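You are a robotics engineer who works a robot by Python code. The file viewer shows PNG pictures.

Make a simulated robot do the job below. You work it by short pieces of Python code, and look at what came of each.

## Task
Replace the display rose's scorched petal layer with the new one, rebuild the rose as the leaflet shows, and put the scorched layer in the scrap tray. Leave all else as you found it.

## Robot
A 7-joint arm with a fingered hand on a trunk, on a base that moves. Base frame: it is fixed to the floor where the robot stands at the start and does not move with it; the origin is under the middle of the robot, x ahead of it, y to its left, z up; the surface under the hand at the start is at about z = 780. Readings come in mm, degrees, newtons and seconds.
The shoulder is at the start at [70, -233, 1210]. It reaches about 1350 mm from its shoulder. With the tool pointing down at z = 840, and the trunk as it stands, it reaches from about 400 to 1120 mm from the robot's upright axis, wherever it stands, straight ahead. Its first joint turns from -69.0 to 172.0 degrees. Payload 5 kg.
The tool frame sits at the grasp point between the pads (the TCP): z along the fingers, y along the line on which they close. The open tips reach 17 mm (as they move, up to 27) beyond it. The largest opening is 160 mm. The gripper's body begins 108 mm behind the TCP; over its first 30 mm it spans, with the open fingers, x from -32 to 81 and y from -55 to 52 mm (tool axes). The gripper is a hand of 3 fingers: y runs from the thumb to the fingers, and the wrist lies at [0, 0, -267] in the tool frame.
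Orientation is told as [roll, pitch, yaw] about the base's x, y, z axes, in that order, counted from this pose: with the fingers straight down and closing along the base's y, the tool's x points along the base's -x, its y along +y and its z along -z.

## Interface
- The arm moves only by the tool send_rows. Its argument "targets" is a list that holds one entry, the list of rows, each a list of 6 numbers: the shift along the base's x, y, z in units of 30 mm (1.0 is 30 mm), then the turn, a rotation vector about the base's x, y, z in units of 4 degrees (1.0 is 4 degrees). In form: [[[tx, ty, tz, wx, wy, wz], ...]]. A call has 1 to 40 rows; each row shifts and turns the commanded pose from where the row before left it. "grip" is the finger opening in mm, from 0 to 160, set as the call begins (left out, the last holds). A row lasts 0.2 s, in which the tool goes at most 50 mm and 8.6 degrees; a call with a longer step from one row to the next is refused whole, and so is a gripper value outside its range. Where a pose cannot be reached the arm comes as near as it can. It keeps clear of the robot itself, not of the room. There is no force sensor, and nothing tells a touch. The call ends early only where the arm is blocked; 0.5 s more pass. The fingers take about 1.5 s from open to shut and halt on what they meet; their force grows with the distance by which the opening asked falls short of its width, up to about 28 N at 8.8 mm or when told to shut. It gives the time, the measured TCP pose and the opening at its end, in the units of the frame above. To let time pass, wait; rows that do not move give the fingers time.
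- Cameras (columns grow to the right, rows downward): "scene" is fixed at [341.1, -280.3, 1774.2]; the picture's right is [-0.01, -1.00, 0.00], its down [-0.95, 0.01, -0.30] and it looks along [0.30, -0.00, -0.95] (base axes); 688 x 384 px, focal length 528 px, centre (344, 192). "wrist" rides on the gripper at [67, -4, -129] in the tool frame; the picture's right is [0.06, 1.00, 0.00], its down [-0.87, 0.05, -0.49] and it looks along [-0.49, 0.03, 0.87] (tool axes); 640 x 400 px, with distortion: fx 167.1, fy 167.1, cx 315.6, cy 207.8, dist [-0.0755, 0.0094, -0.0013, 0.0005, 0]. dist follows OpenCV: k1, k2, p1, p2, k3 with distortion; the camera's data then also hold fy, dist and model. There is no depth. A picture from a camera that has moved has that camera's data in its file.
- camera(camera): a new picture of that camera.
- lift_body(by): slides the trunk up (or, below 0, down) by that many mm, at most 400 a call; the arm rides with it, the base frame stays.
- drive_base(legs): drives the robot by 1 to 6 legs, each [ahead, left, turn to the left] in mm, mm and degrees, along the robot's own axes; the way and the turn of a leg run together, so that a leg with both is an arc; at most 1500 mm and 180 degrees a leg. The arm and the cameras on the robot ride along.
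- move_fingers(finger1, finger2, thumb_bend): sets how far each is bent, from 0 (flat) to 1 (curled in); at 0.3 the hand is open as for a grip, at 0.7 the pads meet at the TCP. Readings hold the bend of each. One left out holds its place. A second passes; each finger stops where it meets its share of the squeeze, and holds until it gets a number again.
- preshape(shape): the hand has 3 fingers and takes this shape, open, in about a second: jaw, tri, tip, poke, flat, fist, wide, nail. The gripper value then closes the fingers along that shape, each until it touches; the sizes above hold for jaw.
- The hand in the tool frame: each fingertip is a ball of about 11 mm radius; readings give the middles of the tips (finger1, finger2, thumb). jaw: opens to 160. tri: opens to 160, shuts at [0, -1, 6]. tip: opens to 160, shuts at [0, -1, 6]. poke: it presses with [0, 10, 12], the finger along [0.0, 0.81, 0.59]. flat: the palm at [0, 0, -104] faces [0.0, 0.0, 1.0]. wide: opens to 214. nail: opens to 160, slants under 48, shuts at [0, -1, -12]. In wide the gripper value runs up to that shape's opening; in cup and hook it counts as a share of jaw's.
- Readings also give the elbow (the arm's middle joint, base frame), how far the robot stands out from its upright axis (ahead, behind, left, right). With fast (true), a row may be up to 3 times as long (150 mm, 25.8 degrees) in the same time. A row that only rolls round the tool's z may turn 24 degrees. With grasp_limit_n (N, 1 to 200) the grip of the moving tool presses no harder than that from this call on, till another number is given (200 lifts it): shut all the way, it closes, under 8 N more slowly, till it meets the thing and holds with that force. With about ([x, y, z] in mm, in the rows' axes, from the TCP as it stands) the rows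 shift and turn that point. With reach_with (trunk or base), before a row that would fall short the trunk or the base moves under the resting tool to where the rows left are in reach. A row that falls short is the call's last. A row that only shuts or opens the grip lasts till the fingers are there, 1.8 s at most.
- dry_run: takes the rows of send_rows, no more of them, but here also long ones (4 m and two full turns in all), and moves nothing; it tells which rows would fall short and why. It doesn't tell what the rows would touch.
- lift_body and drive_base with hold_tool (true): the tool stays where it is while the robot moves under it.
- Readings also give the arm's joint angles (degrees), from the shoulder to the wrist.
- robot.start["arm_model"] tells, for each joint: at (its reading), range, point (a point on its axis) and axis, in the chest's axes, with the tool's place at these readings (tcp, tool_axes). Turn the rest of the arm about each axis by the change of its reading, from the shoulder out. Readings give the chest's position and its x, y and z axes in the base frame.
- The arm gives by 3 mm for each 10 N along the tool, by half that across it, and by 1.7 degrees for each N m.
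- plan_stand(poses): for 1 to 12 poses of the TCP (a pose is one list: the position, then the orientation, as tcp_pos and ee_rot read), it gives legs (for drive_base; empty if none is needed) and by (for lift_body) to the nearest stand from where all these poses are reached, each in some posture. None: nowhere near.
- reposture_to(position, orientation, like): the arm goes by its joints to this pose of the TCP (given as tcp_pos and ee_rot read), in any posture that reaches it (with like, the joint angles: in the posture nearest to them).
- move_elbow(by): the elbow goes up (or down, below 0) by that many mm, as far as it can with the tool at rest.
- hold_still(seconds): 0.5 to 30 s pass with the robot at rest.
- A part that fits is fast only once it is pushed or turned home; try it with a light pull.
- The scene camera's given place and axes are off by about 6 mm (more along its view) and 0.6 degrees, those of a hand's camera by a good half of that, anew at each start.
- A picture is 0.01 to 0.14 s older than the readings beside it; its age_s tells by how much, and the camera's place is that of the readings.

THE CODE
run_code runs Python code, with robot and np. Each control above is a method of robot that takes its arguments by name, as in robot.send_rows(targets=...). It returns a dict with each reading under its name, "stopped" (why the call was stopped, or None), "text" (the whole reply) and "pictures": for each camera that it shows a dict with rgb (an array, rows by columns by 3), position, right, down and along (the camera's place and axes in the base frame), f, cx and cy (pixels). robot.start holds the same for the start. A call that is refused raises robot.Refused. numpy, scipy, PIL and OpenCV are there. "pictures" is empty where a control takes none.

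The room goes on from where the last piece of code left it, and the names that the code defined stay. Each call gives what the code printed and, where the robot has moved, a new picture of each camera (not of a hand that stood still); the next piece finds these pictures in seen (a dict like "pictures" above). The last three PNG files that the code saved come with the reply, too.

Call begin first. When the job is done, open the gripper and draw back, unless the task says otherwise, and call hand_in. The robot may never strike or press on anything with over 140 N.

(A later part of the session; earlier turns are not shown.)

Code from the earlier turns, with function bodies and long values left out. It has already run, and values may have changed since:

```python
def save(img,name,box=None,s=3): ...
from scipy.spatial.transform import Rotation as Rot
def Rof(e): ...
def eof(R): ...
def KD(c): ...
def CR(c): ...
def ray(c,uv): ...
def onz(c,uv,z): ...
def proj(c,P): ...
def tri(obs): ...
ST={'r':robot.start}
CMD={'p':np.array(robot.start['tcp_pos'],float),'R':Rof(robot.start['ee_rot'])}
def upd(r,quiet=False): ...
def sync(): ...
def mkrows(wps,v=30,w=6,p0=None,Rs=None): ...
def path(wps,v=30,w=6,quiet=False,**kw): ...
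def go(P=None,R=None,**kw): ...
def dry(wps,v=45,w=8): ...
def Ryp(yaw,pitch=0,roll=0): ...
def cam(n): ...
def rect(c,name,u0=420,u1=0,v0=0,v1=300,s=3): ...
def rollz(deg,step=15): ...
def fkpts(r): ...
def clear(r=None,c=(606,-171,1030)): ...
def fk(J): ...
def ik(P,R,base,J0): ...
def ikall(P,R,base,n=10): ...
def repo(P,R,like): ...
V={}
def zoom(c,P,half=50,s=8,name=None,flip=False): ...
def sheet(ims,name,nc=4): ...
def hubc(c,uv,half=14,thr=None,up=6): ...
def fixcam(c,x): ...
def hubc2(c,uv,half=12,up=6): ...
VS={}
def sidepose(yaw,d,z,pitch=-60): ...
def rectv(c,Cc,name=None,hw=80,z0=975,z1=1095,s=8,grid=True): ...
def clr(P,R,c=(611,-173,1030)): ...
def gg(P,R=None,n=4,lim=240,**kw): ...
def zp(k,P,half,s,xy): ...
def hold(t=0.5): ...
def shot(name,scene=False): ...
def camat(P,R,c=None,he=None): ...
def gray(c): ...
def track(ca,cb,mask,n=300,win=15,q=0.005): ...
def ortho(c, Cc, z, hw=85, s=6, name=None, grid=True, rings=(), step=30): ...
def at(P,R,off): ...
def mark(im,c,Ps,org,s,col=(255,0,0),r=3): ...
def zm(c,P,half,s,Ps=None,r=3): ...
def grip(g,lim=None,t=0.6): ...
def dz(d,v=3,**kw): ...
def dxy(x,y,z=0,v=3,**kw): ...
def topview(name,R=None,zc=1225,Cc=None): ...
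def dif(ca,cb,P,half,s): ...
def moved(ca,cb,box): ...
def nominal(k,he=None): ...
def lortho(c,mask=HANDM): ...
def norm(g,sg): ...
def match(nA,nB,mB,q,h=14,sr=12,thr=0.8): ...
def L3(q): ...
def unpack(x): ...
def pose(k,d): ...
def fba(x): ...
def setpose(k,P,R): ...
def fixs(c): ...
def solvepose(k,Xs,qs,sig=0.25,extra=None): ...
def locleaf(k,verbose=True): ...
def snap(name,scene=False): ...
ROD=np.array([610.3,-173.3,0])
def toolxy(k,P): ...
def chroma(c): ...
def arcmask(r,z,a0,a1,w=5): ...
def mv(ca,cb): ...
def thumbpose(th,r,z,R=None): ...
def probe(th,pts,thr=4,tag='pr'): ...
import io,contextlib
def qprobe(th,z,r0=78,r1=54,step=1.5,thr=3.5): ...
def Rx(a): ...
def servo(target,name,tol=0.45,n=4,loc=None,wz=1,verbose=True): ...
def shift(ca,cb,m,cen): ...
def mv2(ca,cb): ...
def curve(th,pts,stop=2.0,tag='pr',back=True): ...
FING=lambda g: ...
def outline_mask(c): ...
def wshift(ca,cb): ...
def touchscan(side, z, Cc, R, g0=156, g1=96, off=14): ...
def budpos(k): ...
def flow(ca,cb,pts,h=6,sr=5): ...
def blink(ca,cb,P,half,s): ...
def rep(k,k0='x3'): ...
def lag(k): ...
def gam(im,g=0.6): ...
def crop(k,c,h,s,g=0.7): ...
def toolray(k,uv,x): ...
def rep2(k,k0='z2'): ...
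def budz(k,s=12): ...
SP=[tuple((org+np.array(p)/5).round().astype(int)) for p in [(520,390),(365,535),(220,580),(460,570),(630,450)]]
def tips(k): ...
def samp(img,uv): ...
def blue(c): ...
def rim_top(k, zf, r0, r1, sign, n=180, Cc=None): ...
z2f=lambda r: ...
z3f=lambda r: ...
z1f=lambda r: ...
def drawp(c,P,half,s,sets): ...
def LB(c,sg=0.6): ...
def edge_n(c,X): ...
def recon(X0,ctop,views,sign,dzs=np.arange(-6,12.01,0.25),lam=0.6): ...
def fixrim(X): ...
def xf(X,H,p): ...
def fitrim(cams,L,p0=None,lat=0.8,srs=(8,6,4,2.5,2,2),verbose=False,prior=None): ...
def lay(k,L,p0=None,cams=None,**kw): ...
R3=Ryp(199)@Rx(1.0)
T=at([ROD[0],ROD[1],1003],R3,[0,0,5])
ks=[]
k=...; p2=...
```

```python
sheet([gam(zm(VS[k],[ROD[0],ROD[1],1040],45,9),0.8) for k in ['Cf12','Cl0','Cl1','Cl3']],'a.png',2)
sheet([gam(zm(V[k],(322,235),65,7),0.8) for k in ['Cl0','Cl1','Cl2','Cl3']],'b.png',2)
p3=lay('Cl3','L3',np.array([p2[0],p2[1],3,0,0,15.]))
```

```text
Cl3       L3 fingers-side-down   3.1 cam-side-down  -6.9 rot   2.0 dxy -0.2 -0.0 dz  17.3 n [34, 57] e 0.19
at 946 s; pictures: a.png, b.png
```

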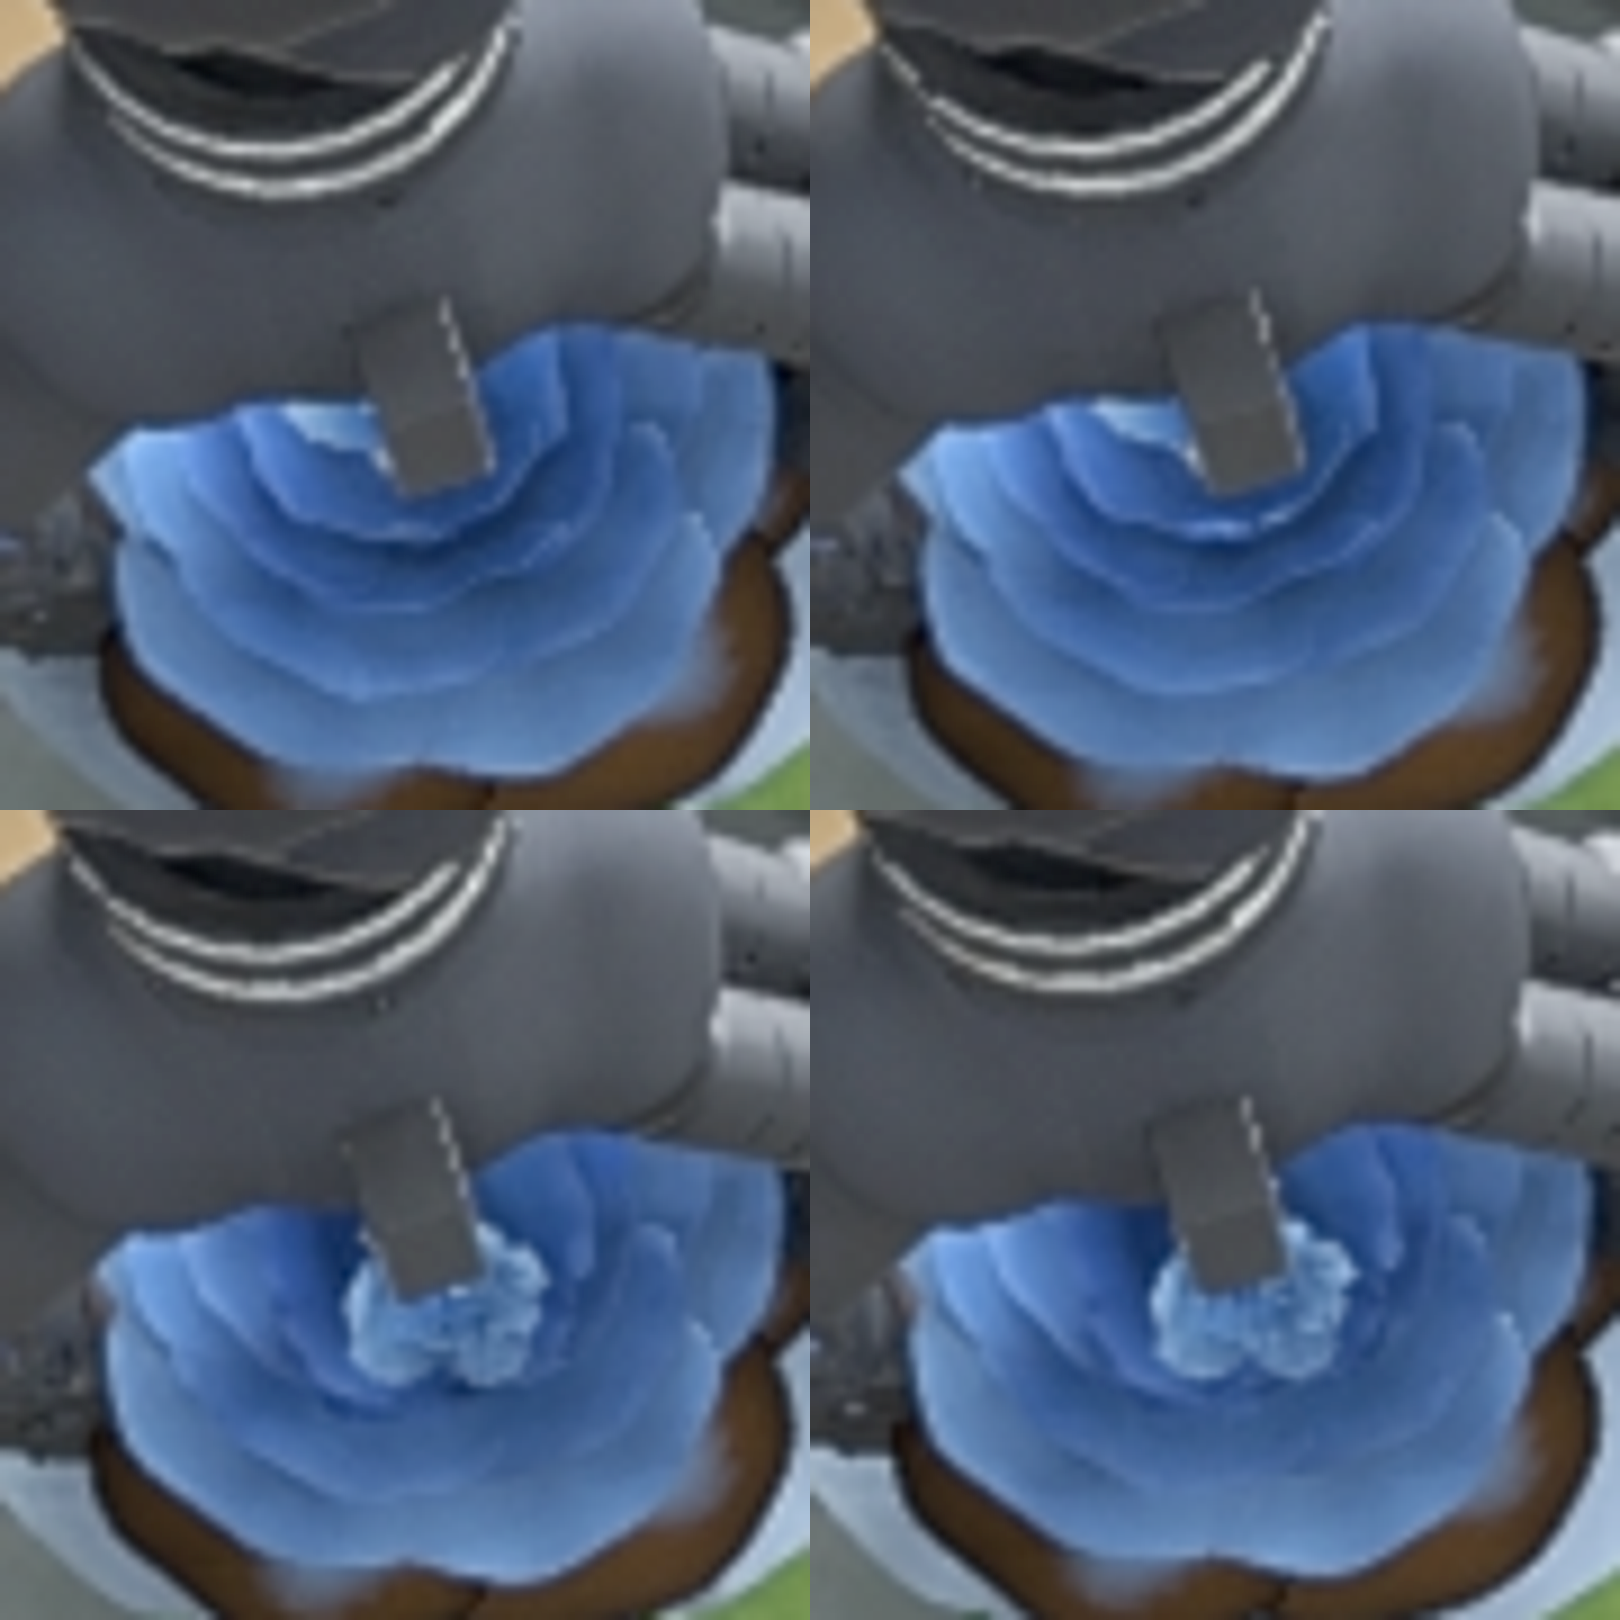

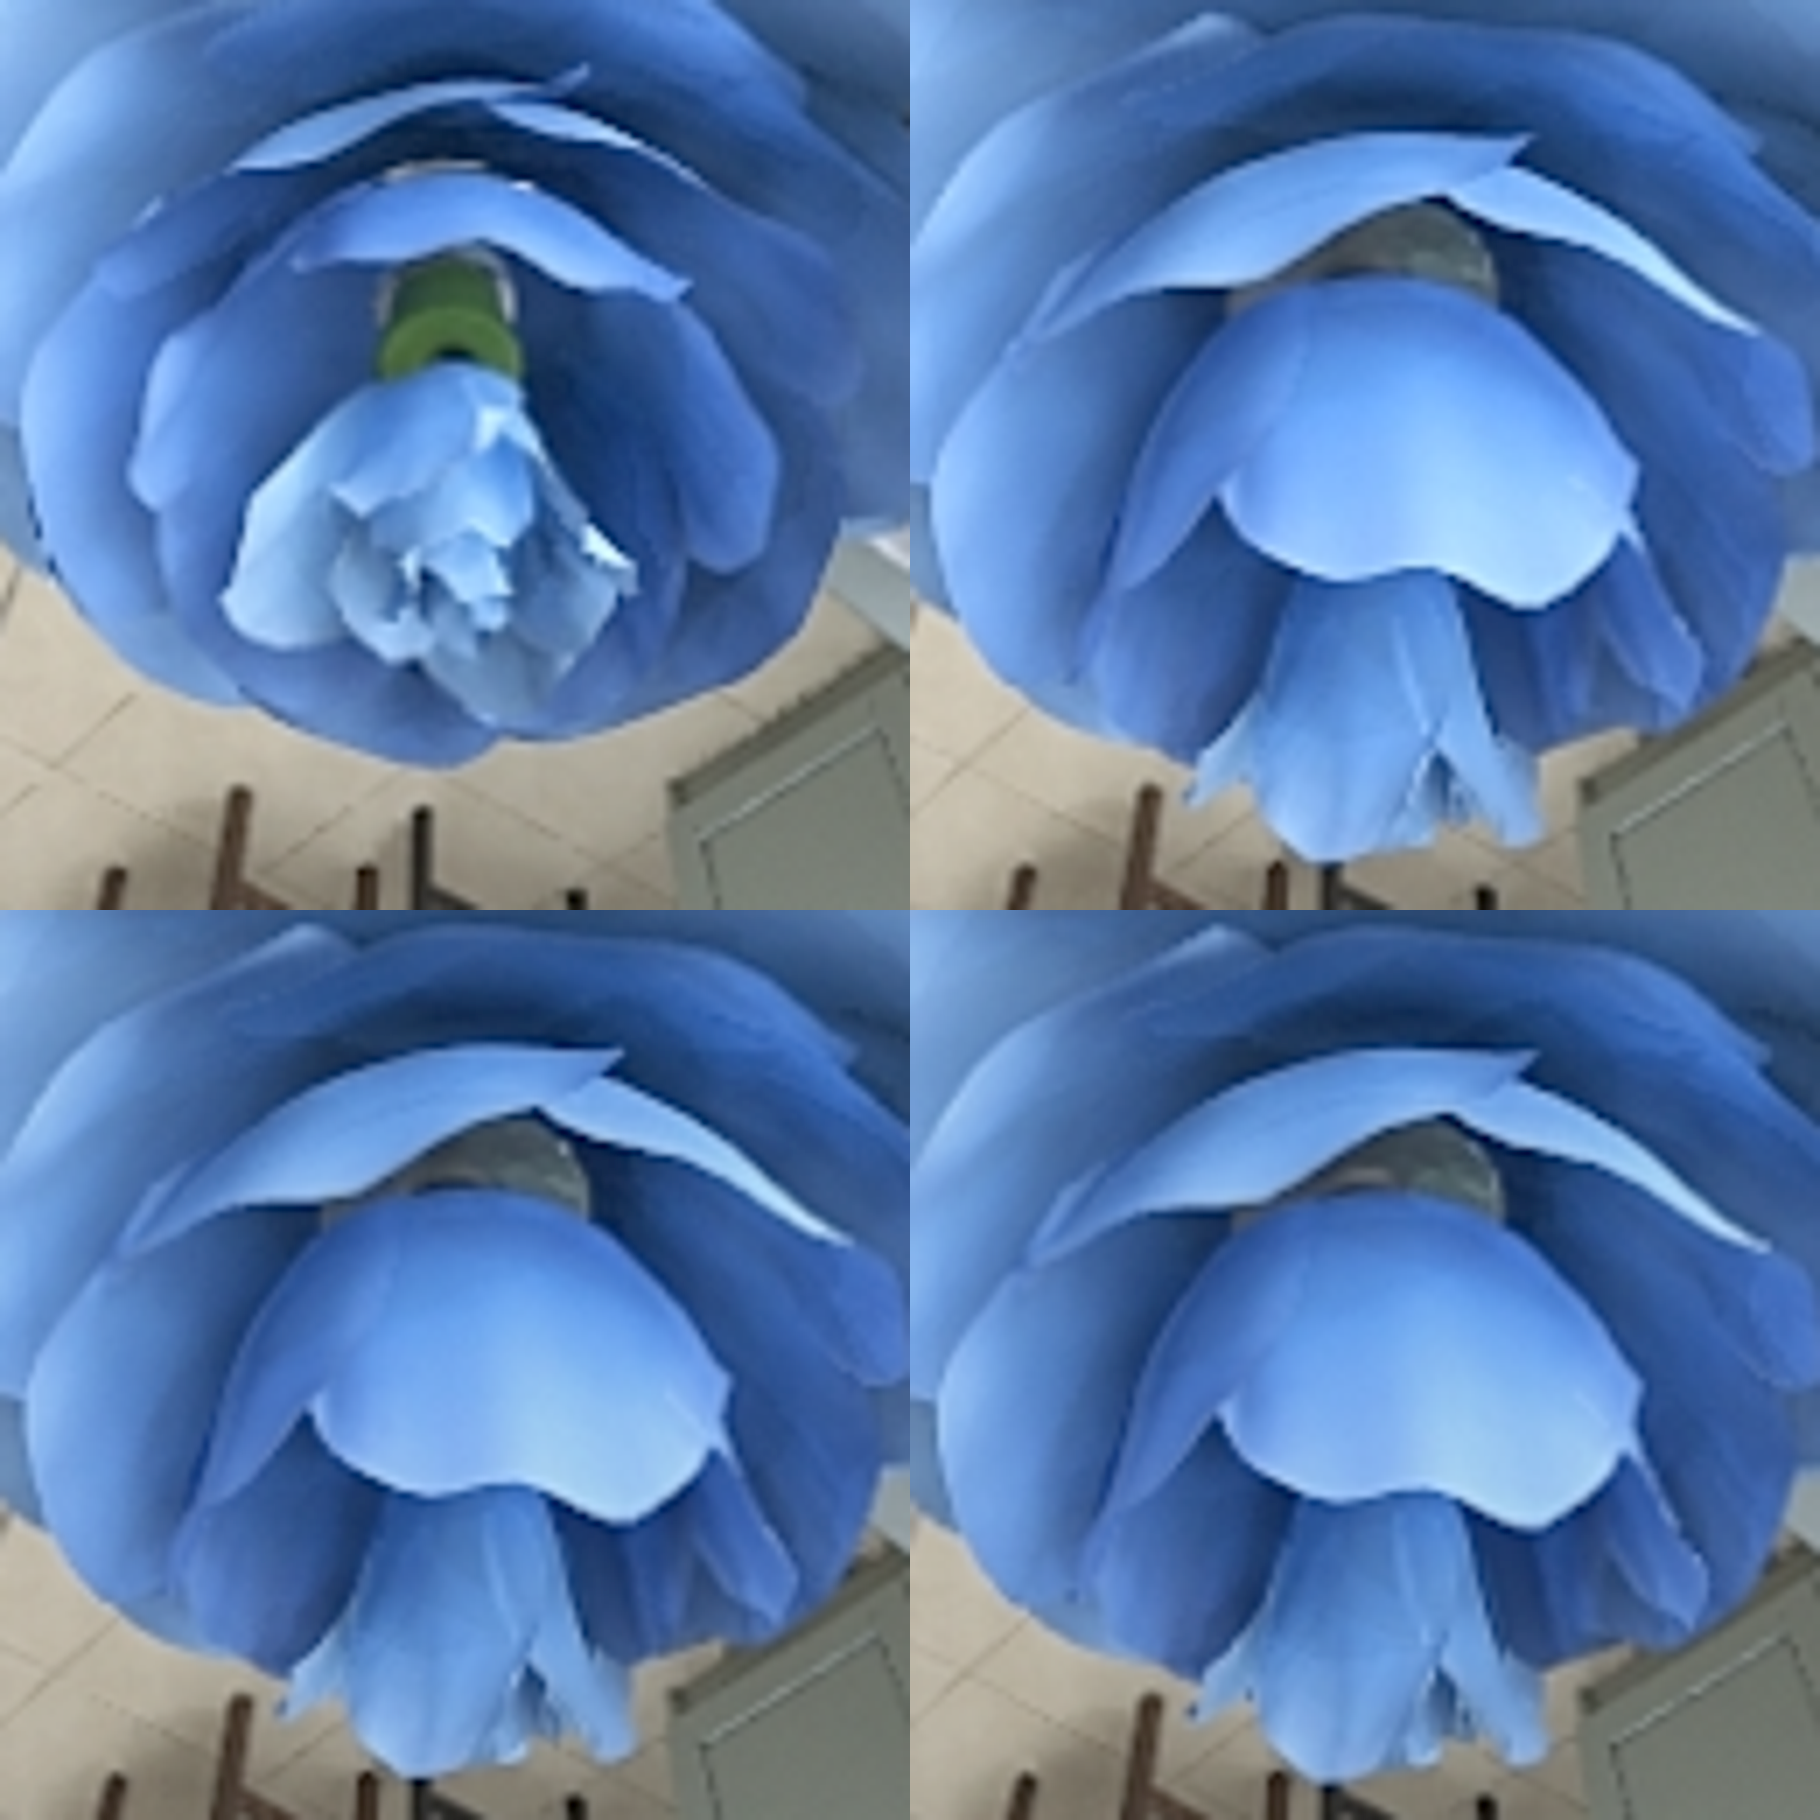

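```python
k='Cl3'
o=np.round(proj(VS[k],[ROD[0],ROD[1],1040])[0])-45
def sp(x,y): return o+np.array([x-810,y-810])/9-0.45
def wp(x,y): return np.array([322-65+(x-910)/7-0.43,235-65+(y-910)/7-0.43])
def tri2(ca,qa,cb,qb):
    oa,da=ray(ca,qa);ob,db=ray(cb,qb); t=np.linalg.lstsq(np.c_[da,-db],ob-oa,rcond=None)[0]; A=oa+da*t[0];B=ob+db*t[1]; return (A+B)/2,np.linalg.norm(A-B)
print(tri2(VS[k],sp(1255,1290),V[k],wp(1385,1730)))
rectv(V[k],ROD,'a.png',hw=50,z0=1000,z1=1110,s=9)
c=V[k]
for q in [(1370,1195),(1370,1130),(1375,1490),(1320,1775)]:
    oo,d=ray(c,wp(*q)); xh=c['R'][:,0]*[1,1,0]; xh/=np.linalg.norm(xh)
    print(q,[(z,round(float((oo+d*(z-oo[2])/d[2]-np.r_[ROD[:2],0])@xh),1)) for z in (1030,1040,1050,1060,1070,1080,1090)])
```

```text
(array([ 584.9 , -185.33, 1078.2 ]), np.float64(1.329736933305692))
cam [ 669.5  -147.37 1142.93] right [-0.4   0.92  0.  ]
(1370, 1195) [(1030, -1.2), (1040, 4.6), (1050, 10.4), (1060, 16.2), (1070, 22.0), (1080, 27.8), (1090, 33.7)]
(1370, 1130) [(1030, 6.9), (1040, 12.0), (1050, 17.1), (1060, 22.2), (1070, 27.3), (1080, 32.4), (1090, 37.5)]
(1375, 1490) [(1030, -45.9), (1040, -36.1), (1050, -26.3), (1060, -16.6), (1070, -6.8), (1080, 3.0), (1090, 12.7)]
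(1320, 1775) [(1030, -109.4), (1040, -94.0), (1050, -78.6), (1060, -63.2), (1070, -47.9), (1080, -32.5), (1090, -17.1)]
at 946 s; pictures: a.png
```

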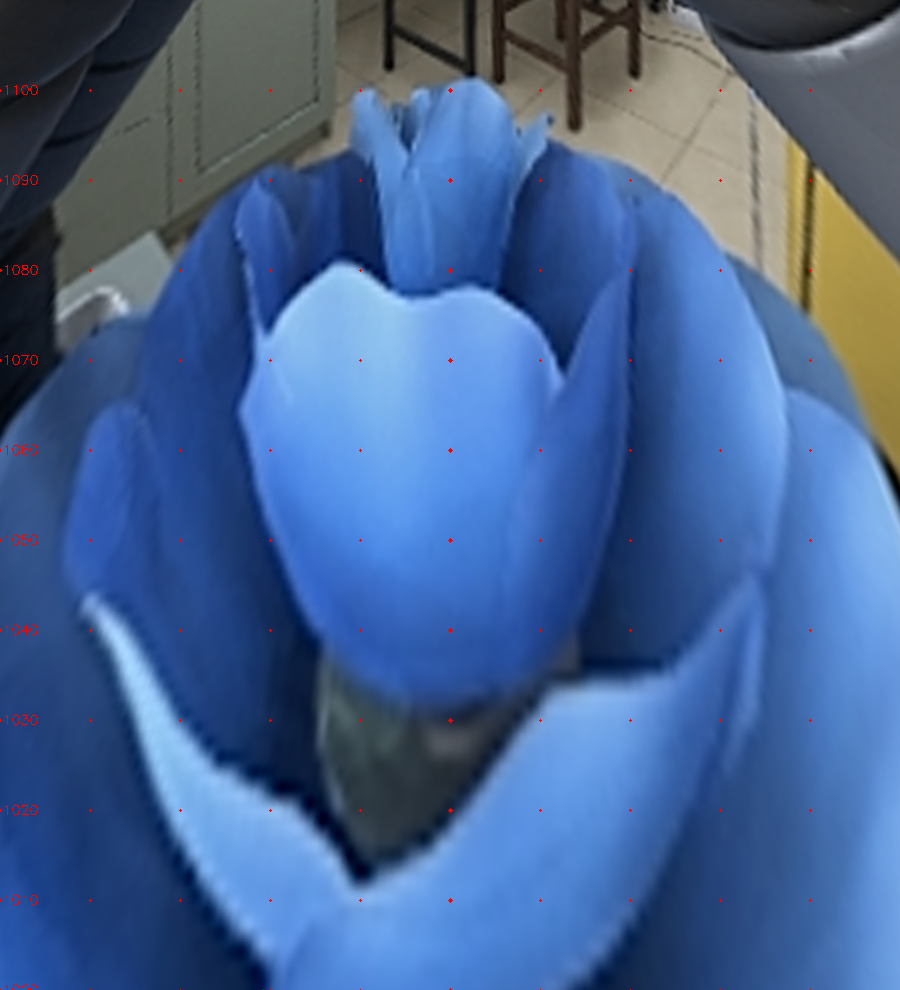

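```python
def rot_about(P,axis,deg,v=1,w=1):
    M=Rot.from_rotvec(np.array(axis)/np.linalg.norm(axis)*deg,degrees=True).as_matrix()
    off=CMD['p']-ST['off']   # real tcp
    newp=np.array(P)+M@(off-np.array(P))+ST['off']
    return go(newp,M@CMD['R'],v=v,w=w,quiet=True)
ST['off']=CMD['p']-V['Cl3']['tcp']; print(ST['off'])
xh=R3[:,0]*[1,1,0]; xh/=np.linalg.norm(xh); ax=np.cross([0,0,1],xh)
ks=[]
for i in range(3):
    with contextlib.redirect_stdout(io.StringIO()): rot_about([ROD[0],ROD[1],996],ax,3)
    k='Cr%d'%i; ks.append(k); shot(k,True); print(lag(k),eof(V[k]['R'])); p2=lay(k,'L2',p2)
sheet([gam(zm(V[k],(322,220),90,5),0.8) for k in ['Cl3']+ks],'a.png',2)
sheet([gam(zm(VS[k],[ROD[0],ROD[1],1040],50,8),0.8) for k in ['Cl3',k]],'b.png',2)
```

```text
[ 3.68 -2.19 -0.48]
[ 612.18 -172.7  1011.19] [  -1.17   -2.68 -161.06]
Cr0       L2 fingers-side-down   4.0 cam-side-down  -3.3 rot   8.1 dxy  1.2  1.3 dz  16.4 n [62, 75] e 0.20
[ 612.59 -172.04 1011.75] [  -1.3    -5.7  -161.18]
Cr1       L2 fingers-side-down   4.6 cam-side-down  -0.7 rot   7.9 dxy  1.4  2.0 dz  16.4 n [61, 75] e 0.20
[ 613.19 -171.98 1012.13] [  -1.26   -8.71 -161.19]
Cr2       L2 fingers-side-down   4.7 cam-side-down   4.2 rot   7.8 dxy  0.1  1.5 dz  17.8 n [66, 75] e 0.20
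at 951 s; pictures: scene, wrist, a.png, b.png
```

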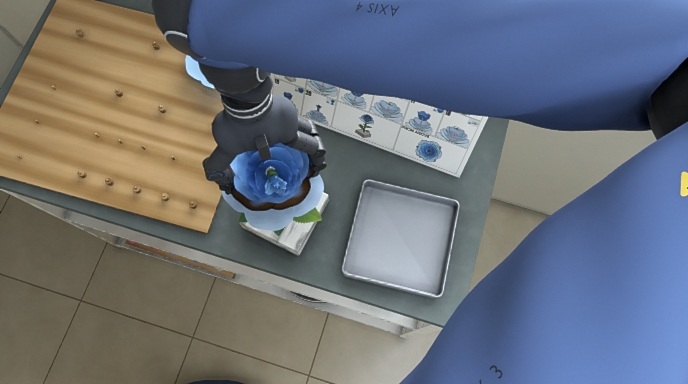

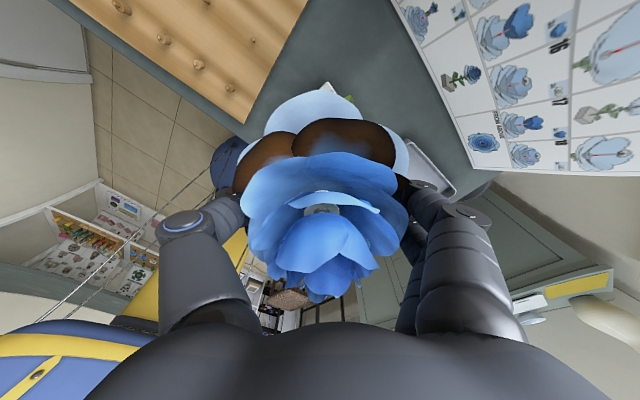

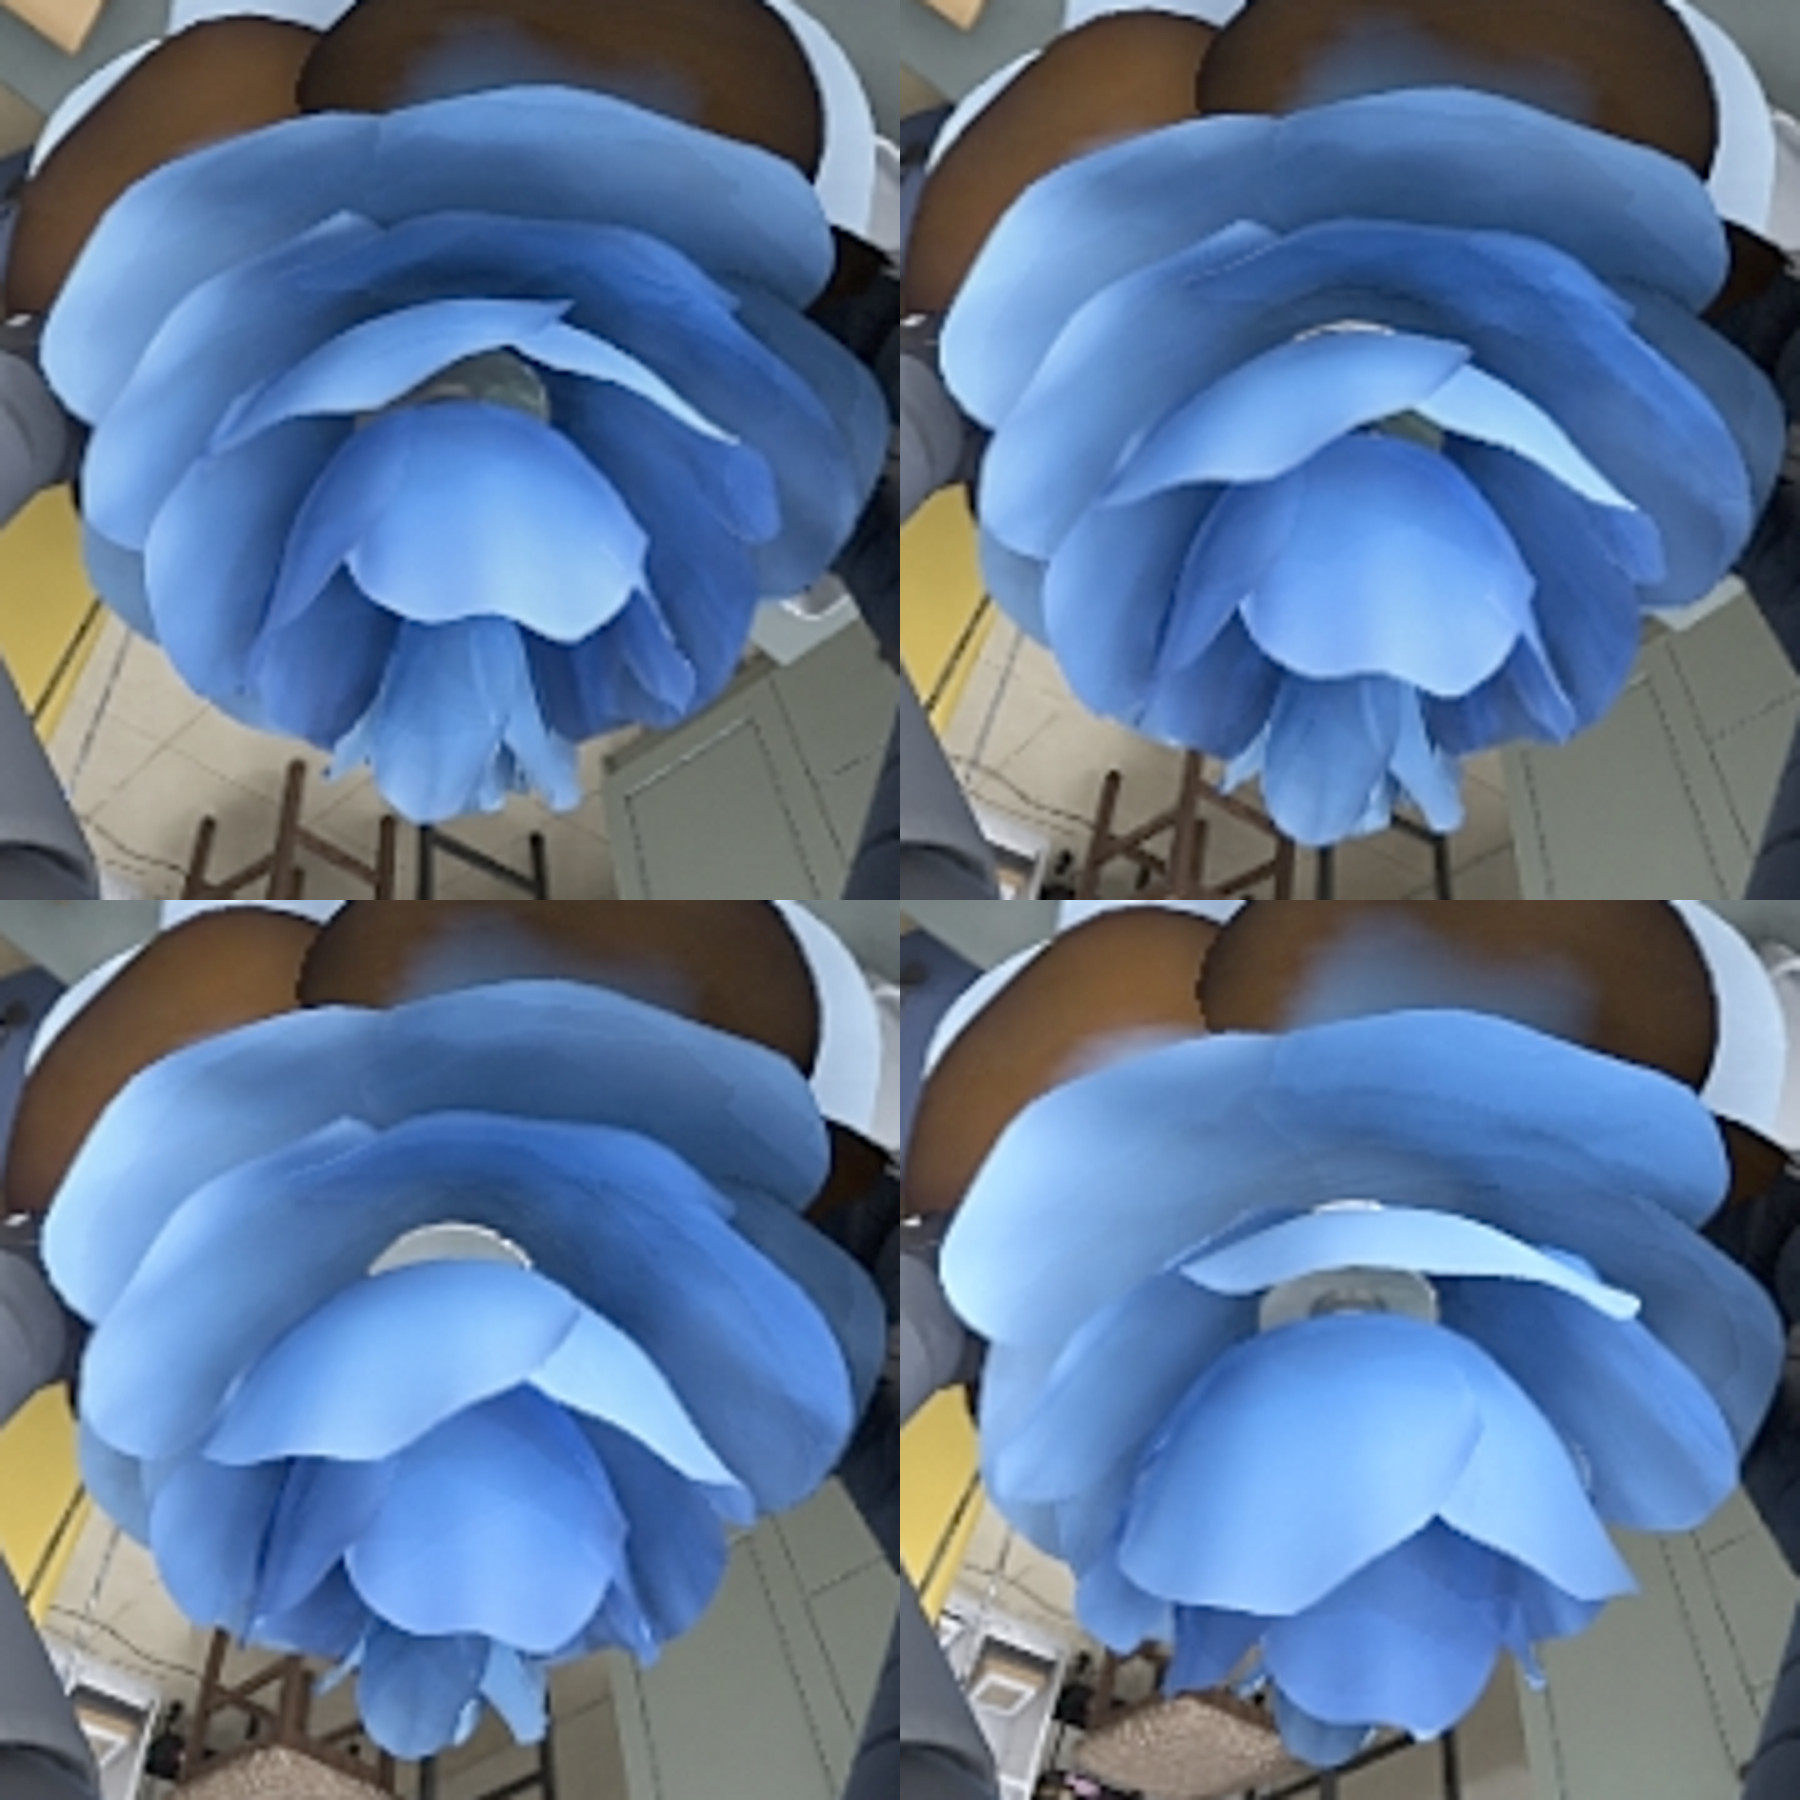

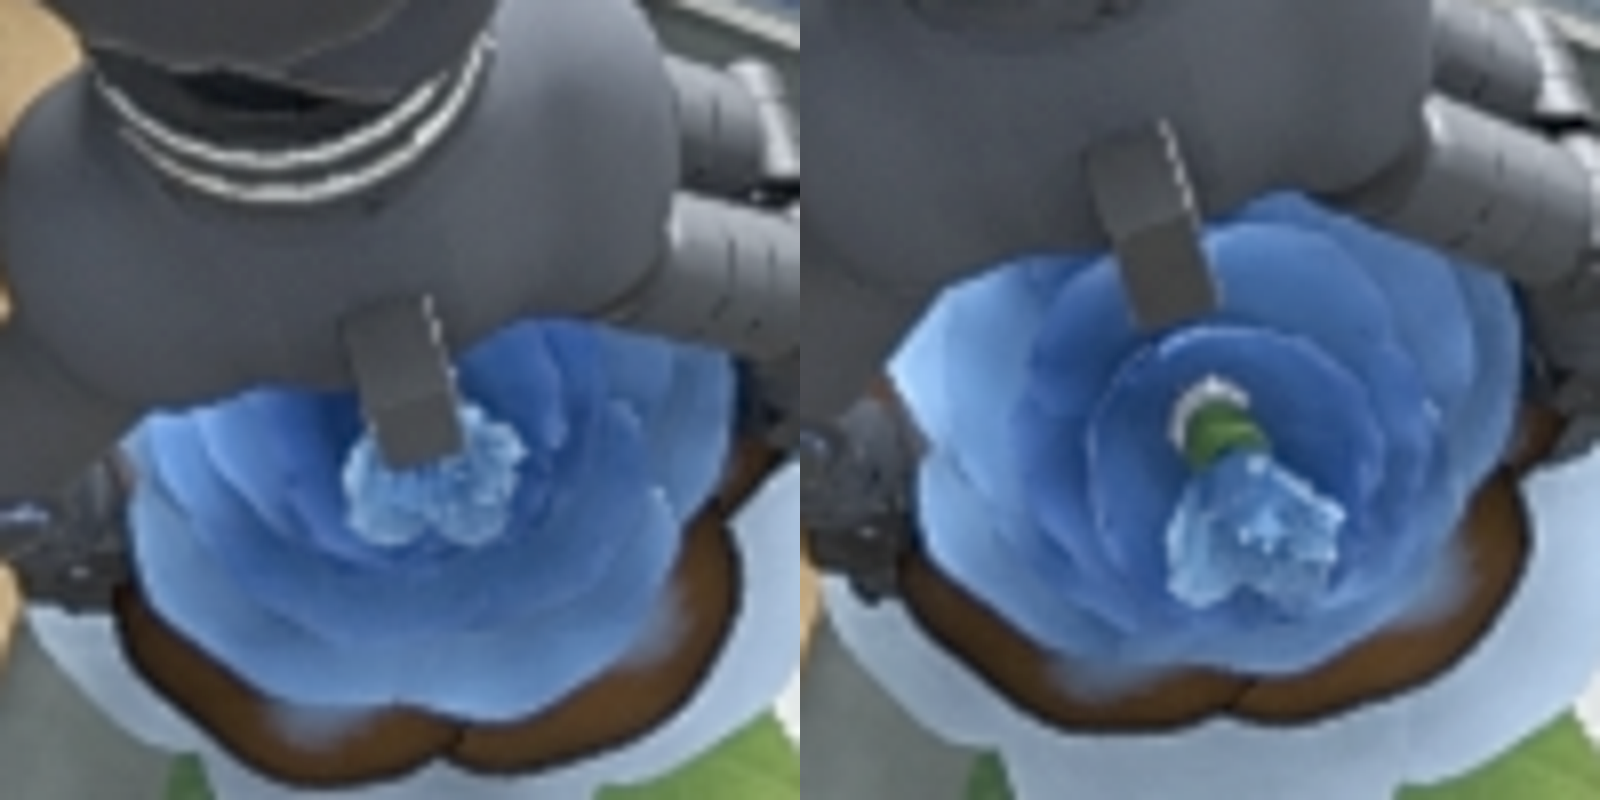

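```python
ks=[]
for i in range(3):
    with contextlib.redirect_stdout(io.StringIO()): rot_about([ROD[0],ROD[1],996],ax,-2.5,w=0.7)
    k='Cs%d'%i; ks.append(k); shot(k,True); print(lag(k),eof(V[k]['R'])); p2=lay(k,'L2',p2)
sheet([gam(zm(V[k],(322,220),90,5),0.8) for k in ['Cr2']+ks],'a.png',2)
sheet([gam(zm(VS[k],[ROD[0],ROD[1],1040],50,8),0.8) for k in ['Cr2']+ks],'b.png',2)
```

```text
[ 613.55 -172.04 1011.79] [  -1.38   -6.82 -161.27]
Cs0       L2 fingers-side-down   4.8 cam-side-down   2.6 rot   7.6 dxy  0.7  1.8 dz  17.2 n [64, 75] e 0.19
[ 611.76 -172.73 1011.79] [  -1.24   -4.   -161.14]
Cs1       L2 fingers-side-down   3.9 cam-side-down  -2.8 rot   7.9 dxy  1.4  1.4 dz  17.5 n [61, 75] e 0.20
[ 610.55 -172.76 1011.94] [  -1.18   -1.56 -161.04]
Cs2       L2 fingers-side-down   3.1 cam-side-down  -6.6 rot   8.0 dxy  1.9  1.3 dz  17.3 n [60, 74] e 0.19
at 956 s; pictures: scene, wrist, a.png, b.png
```

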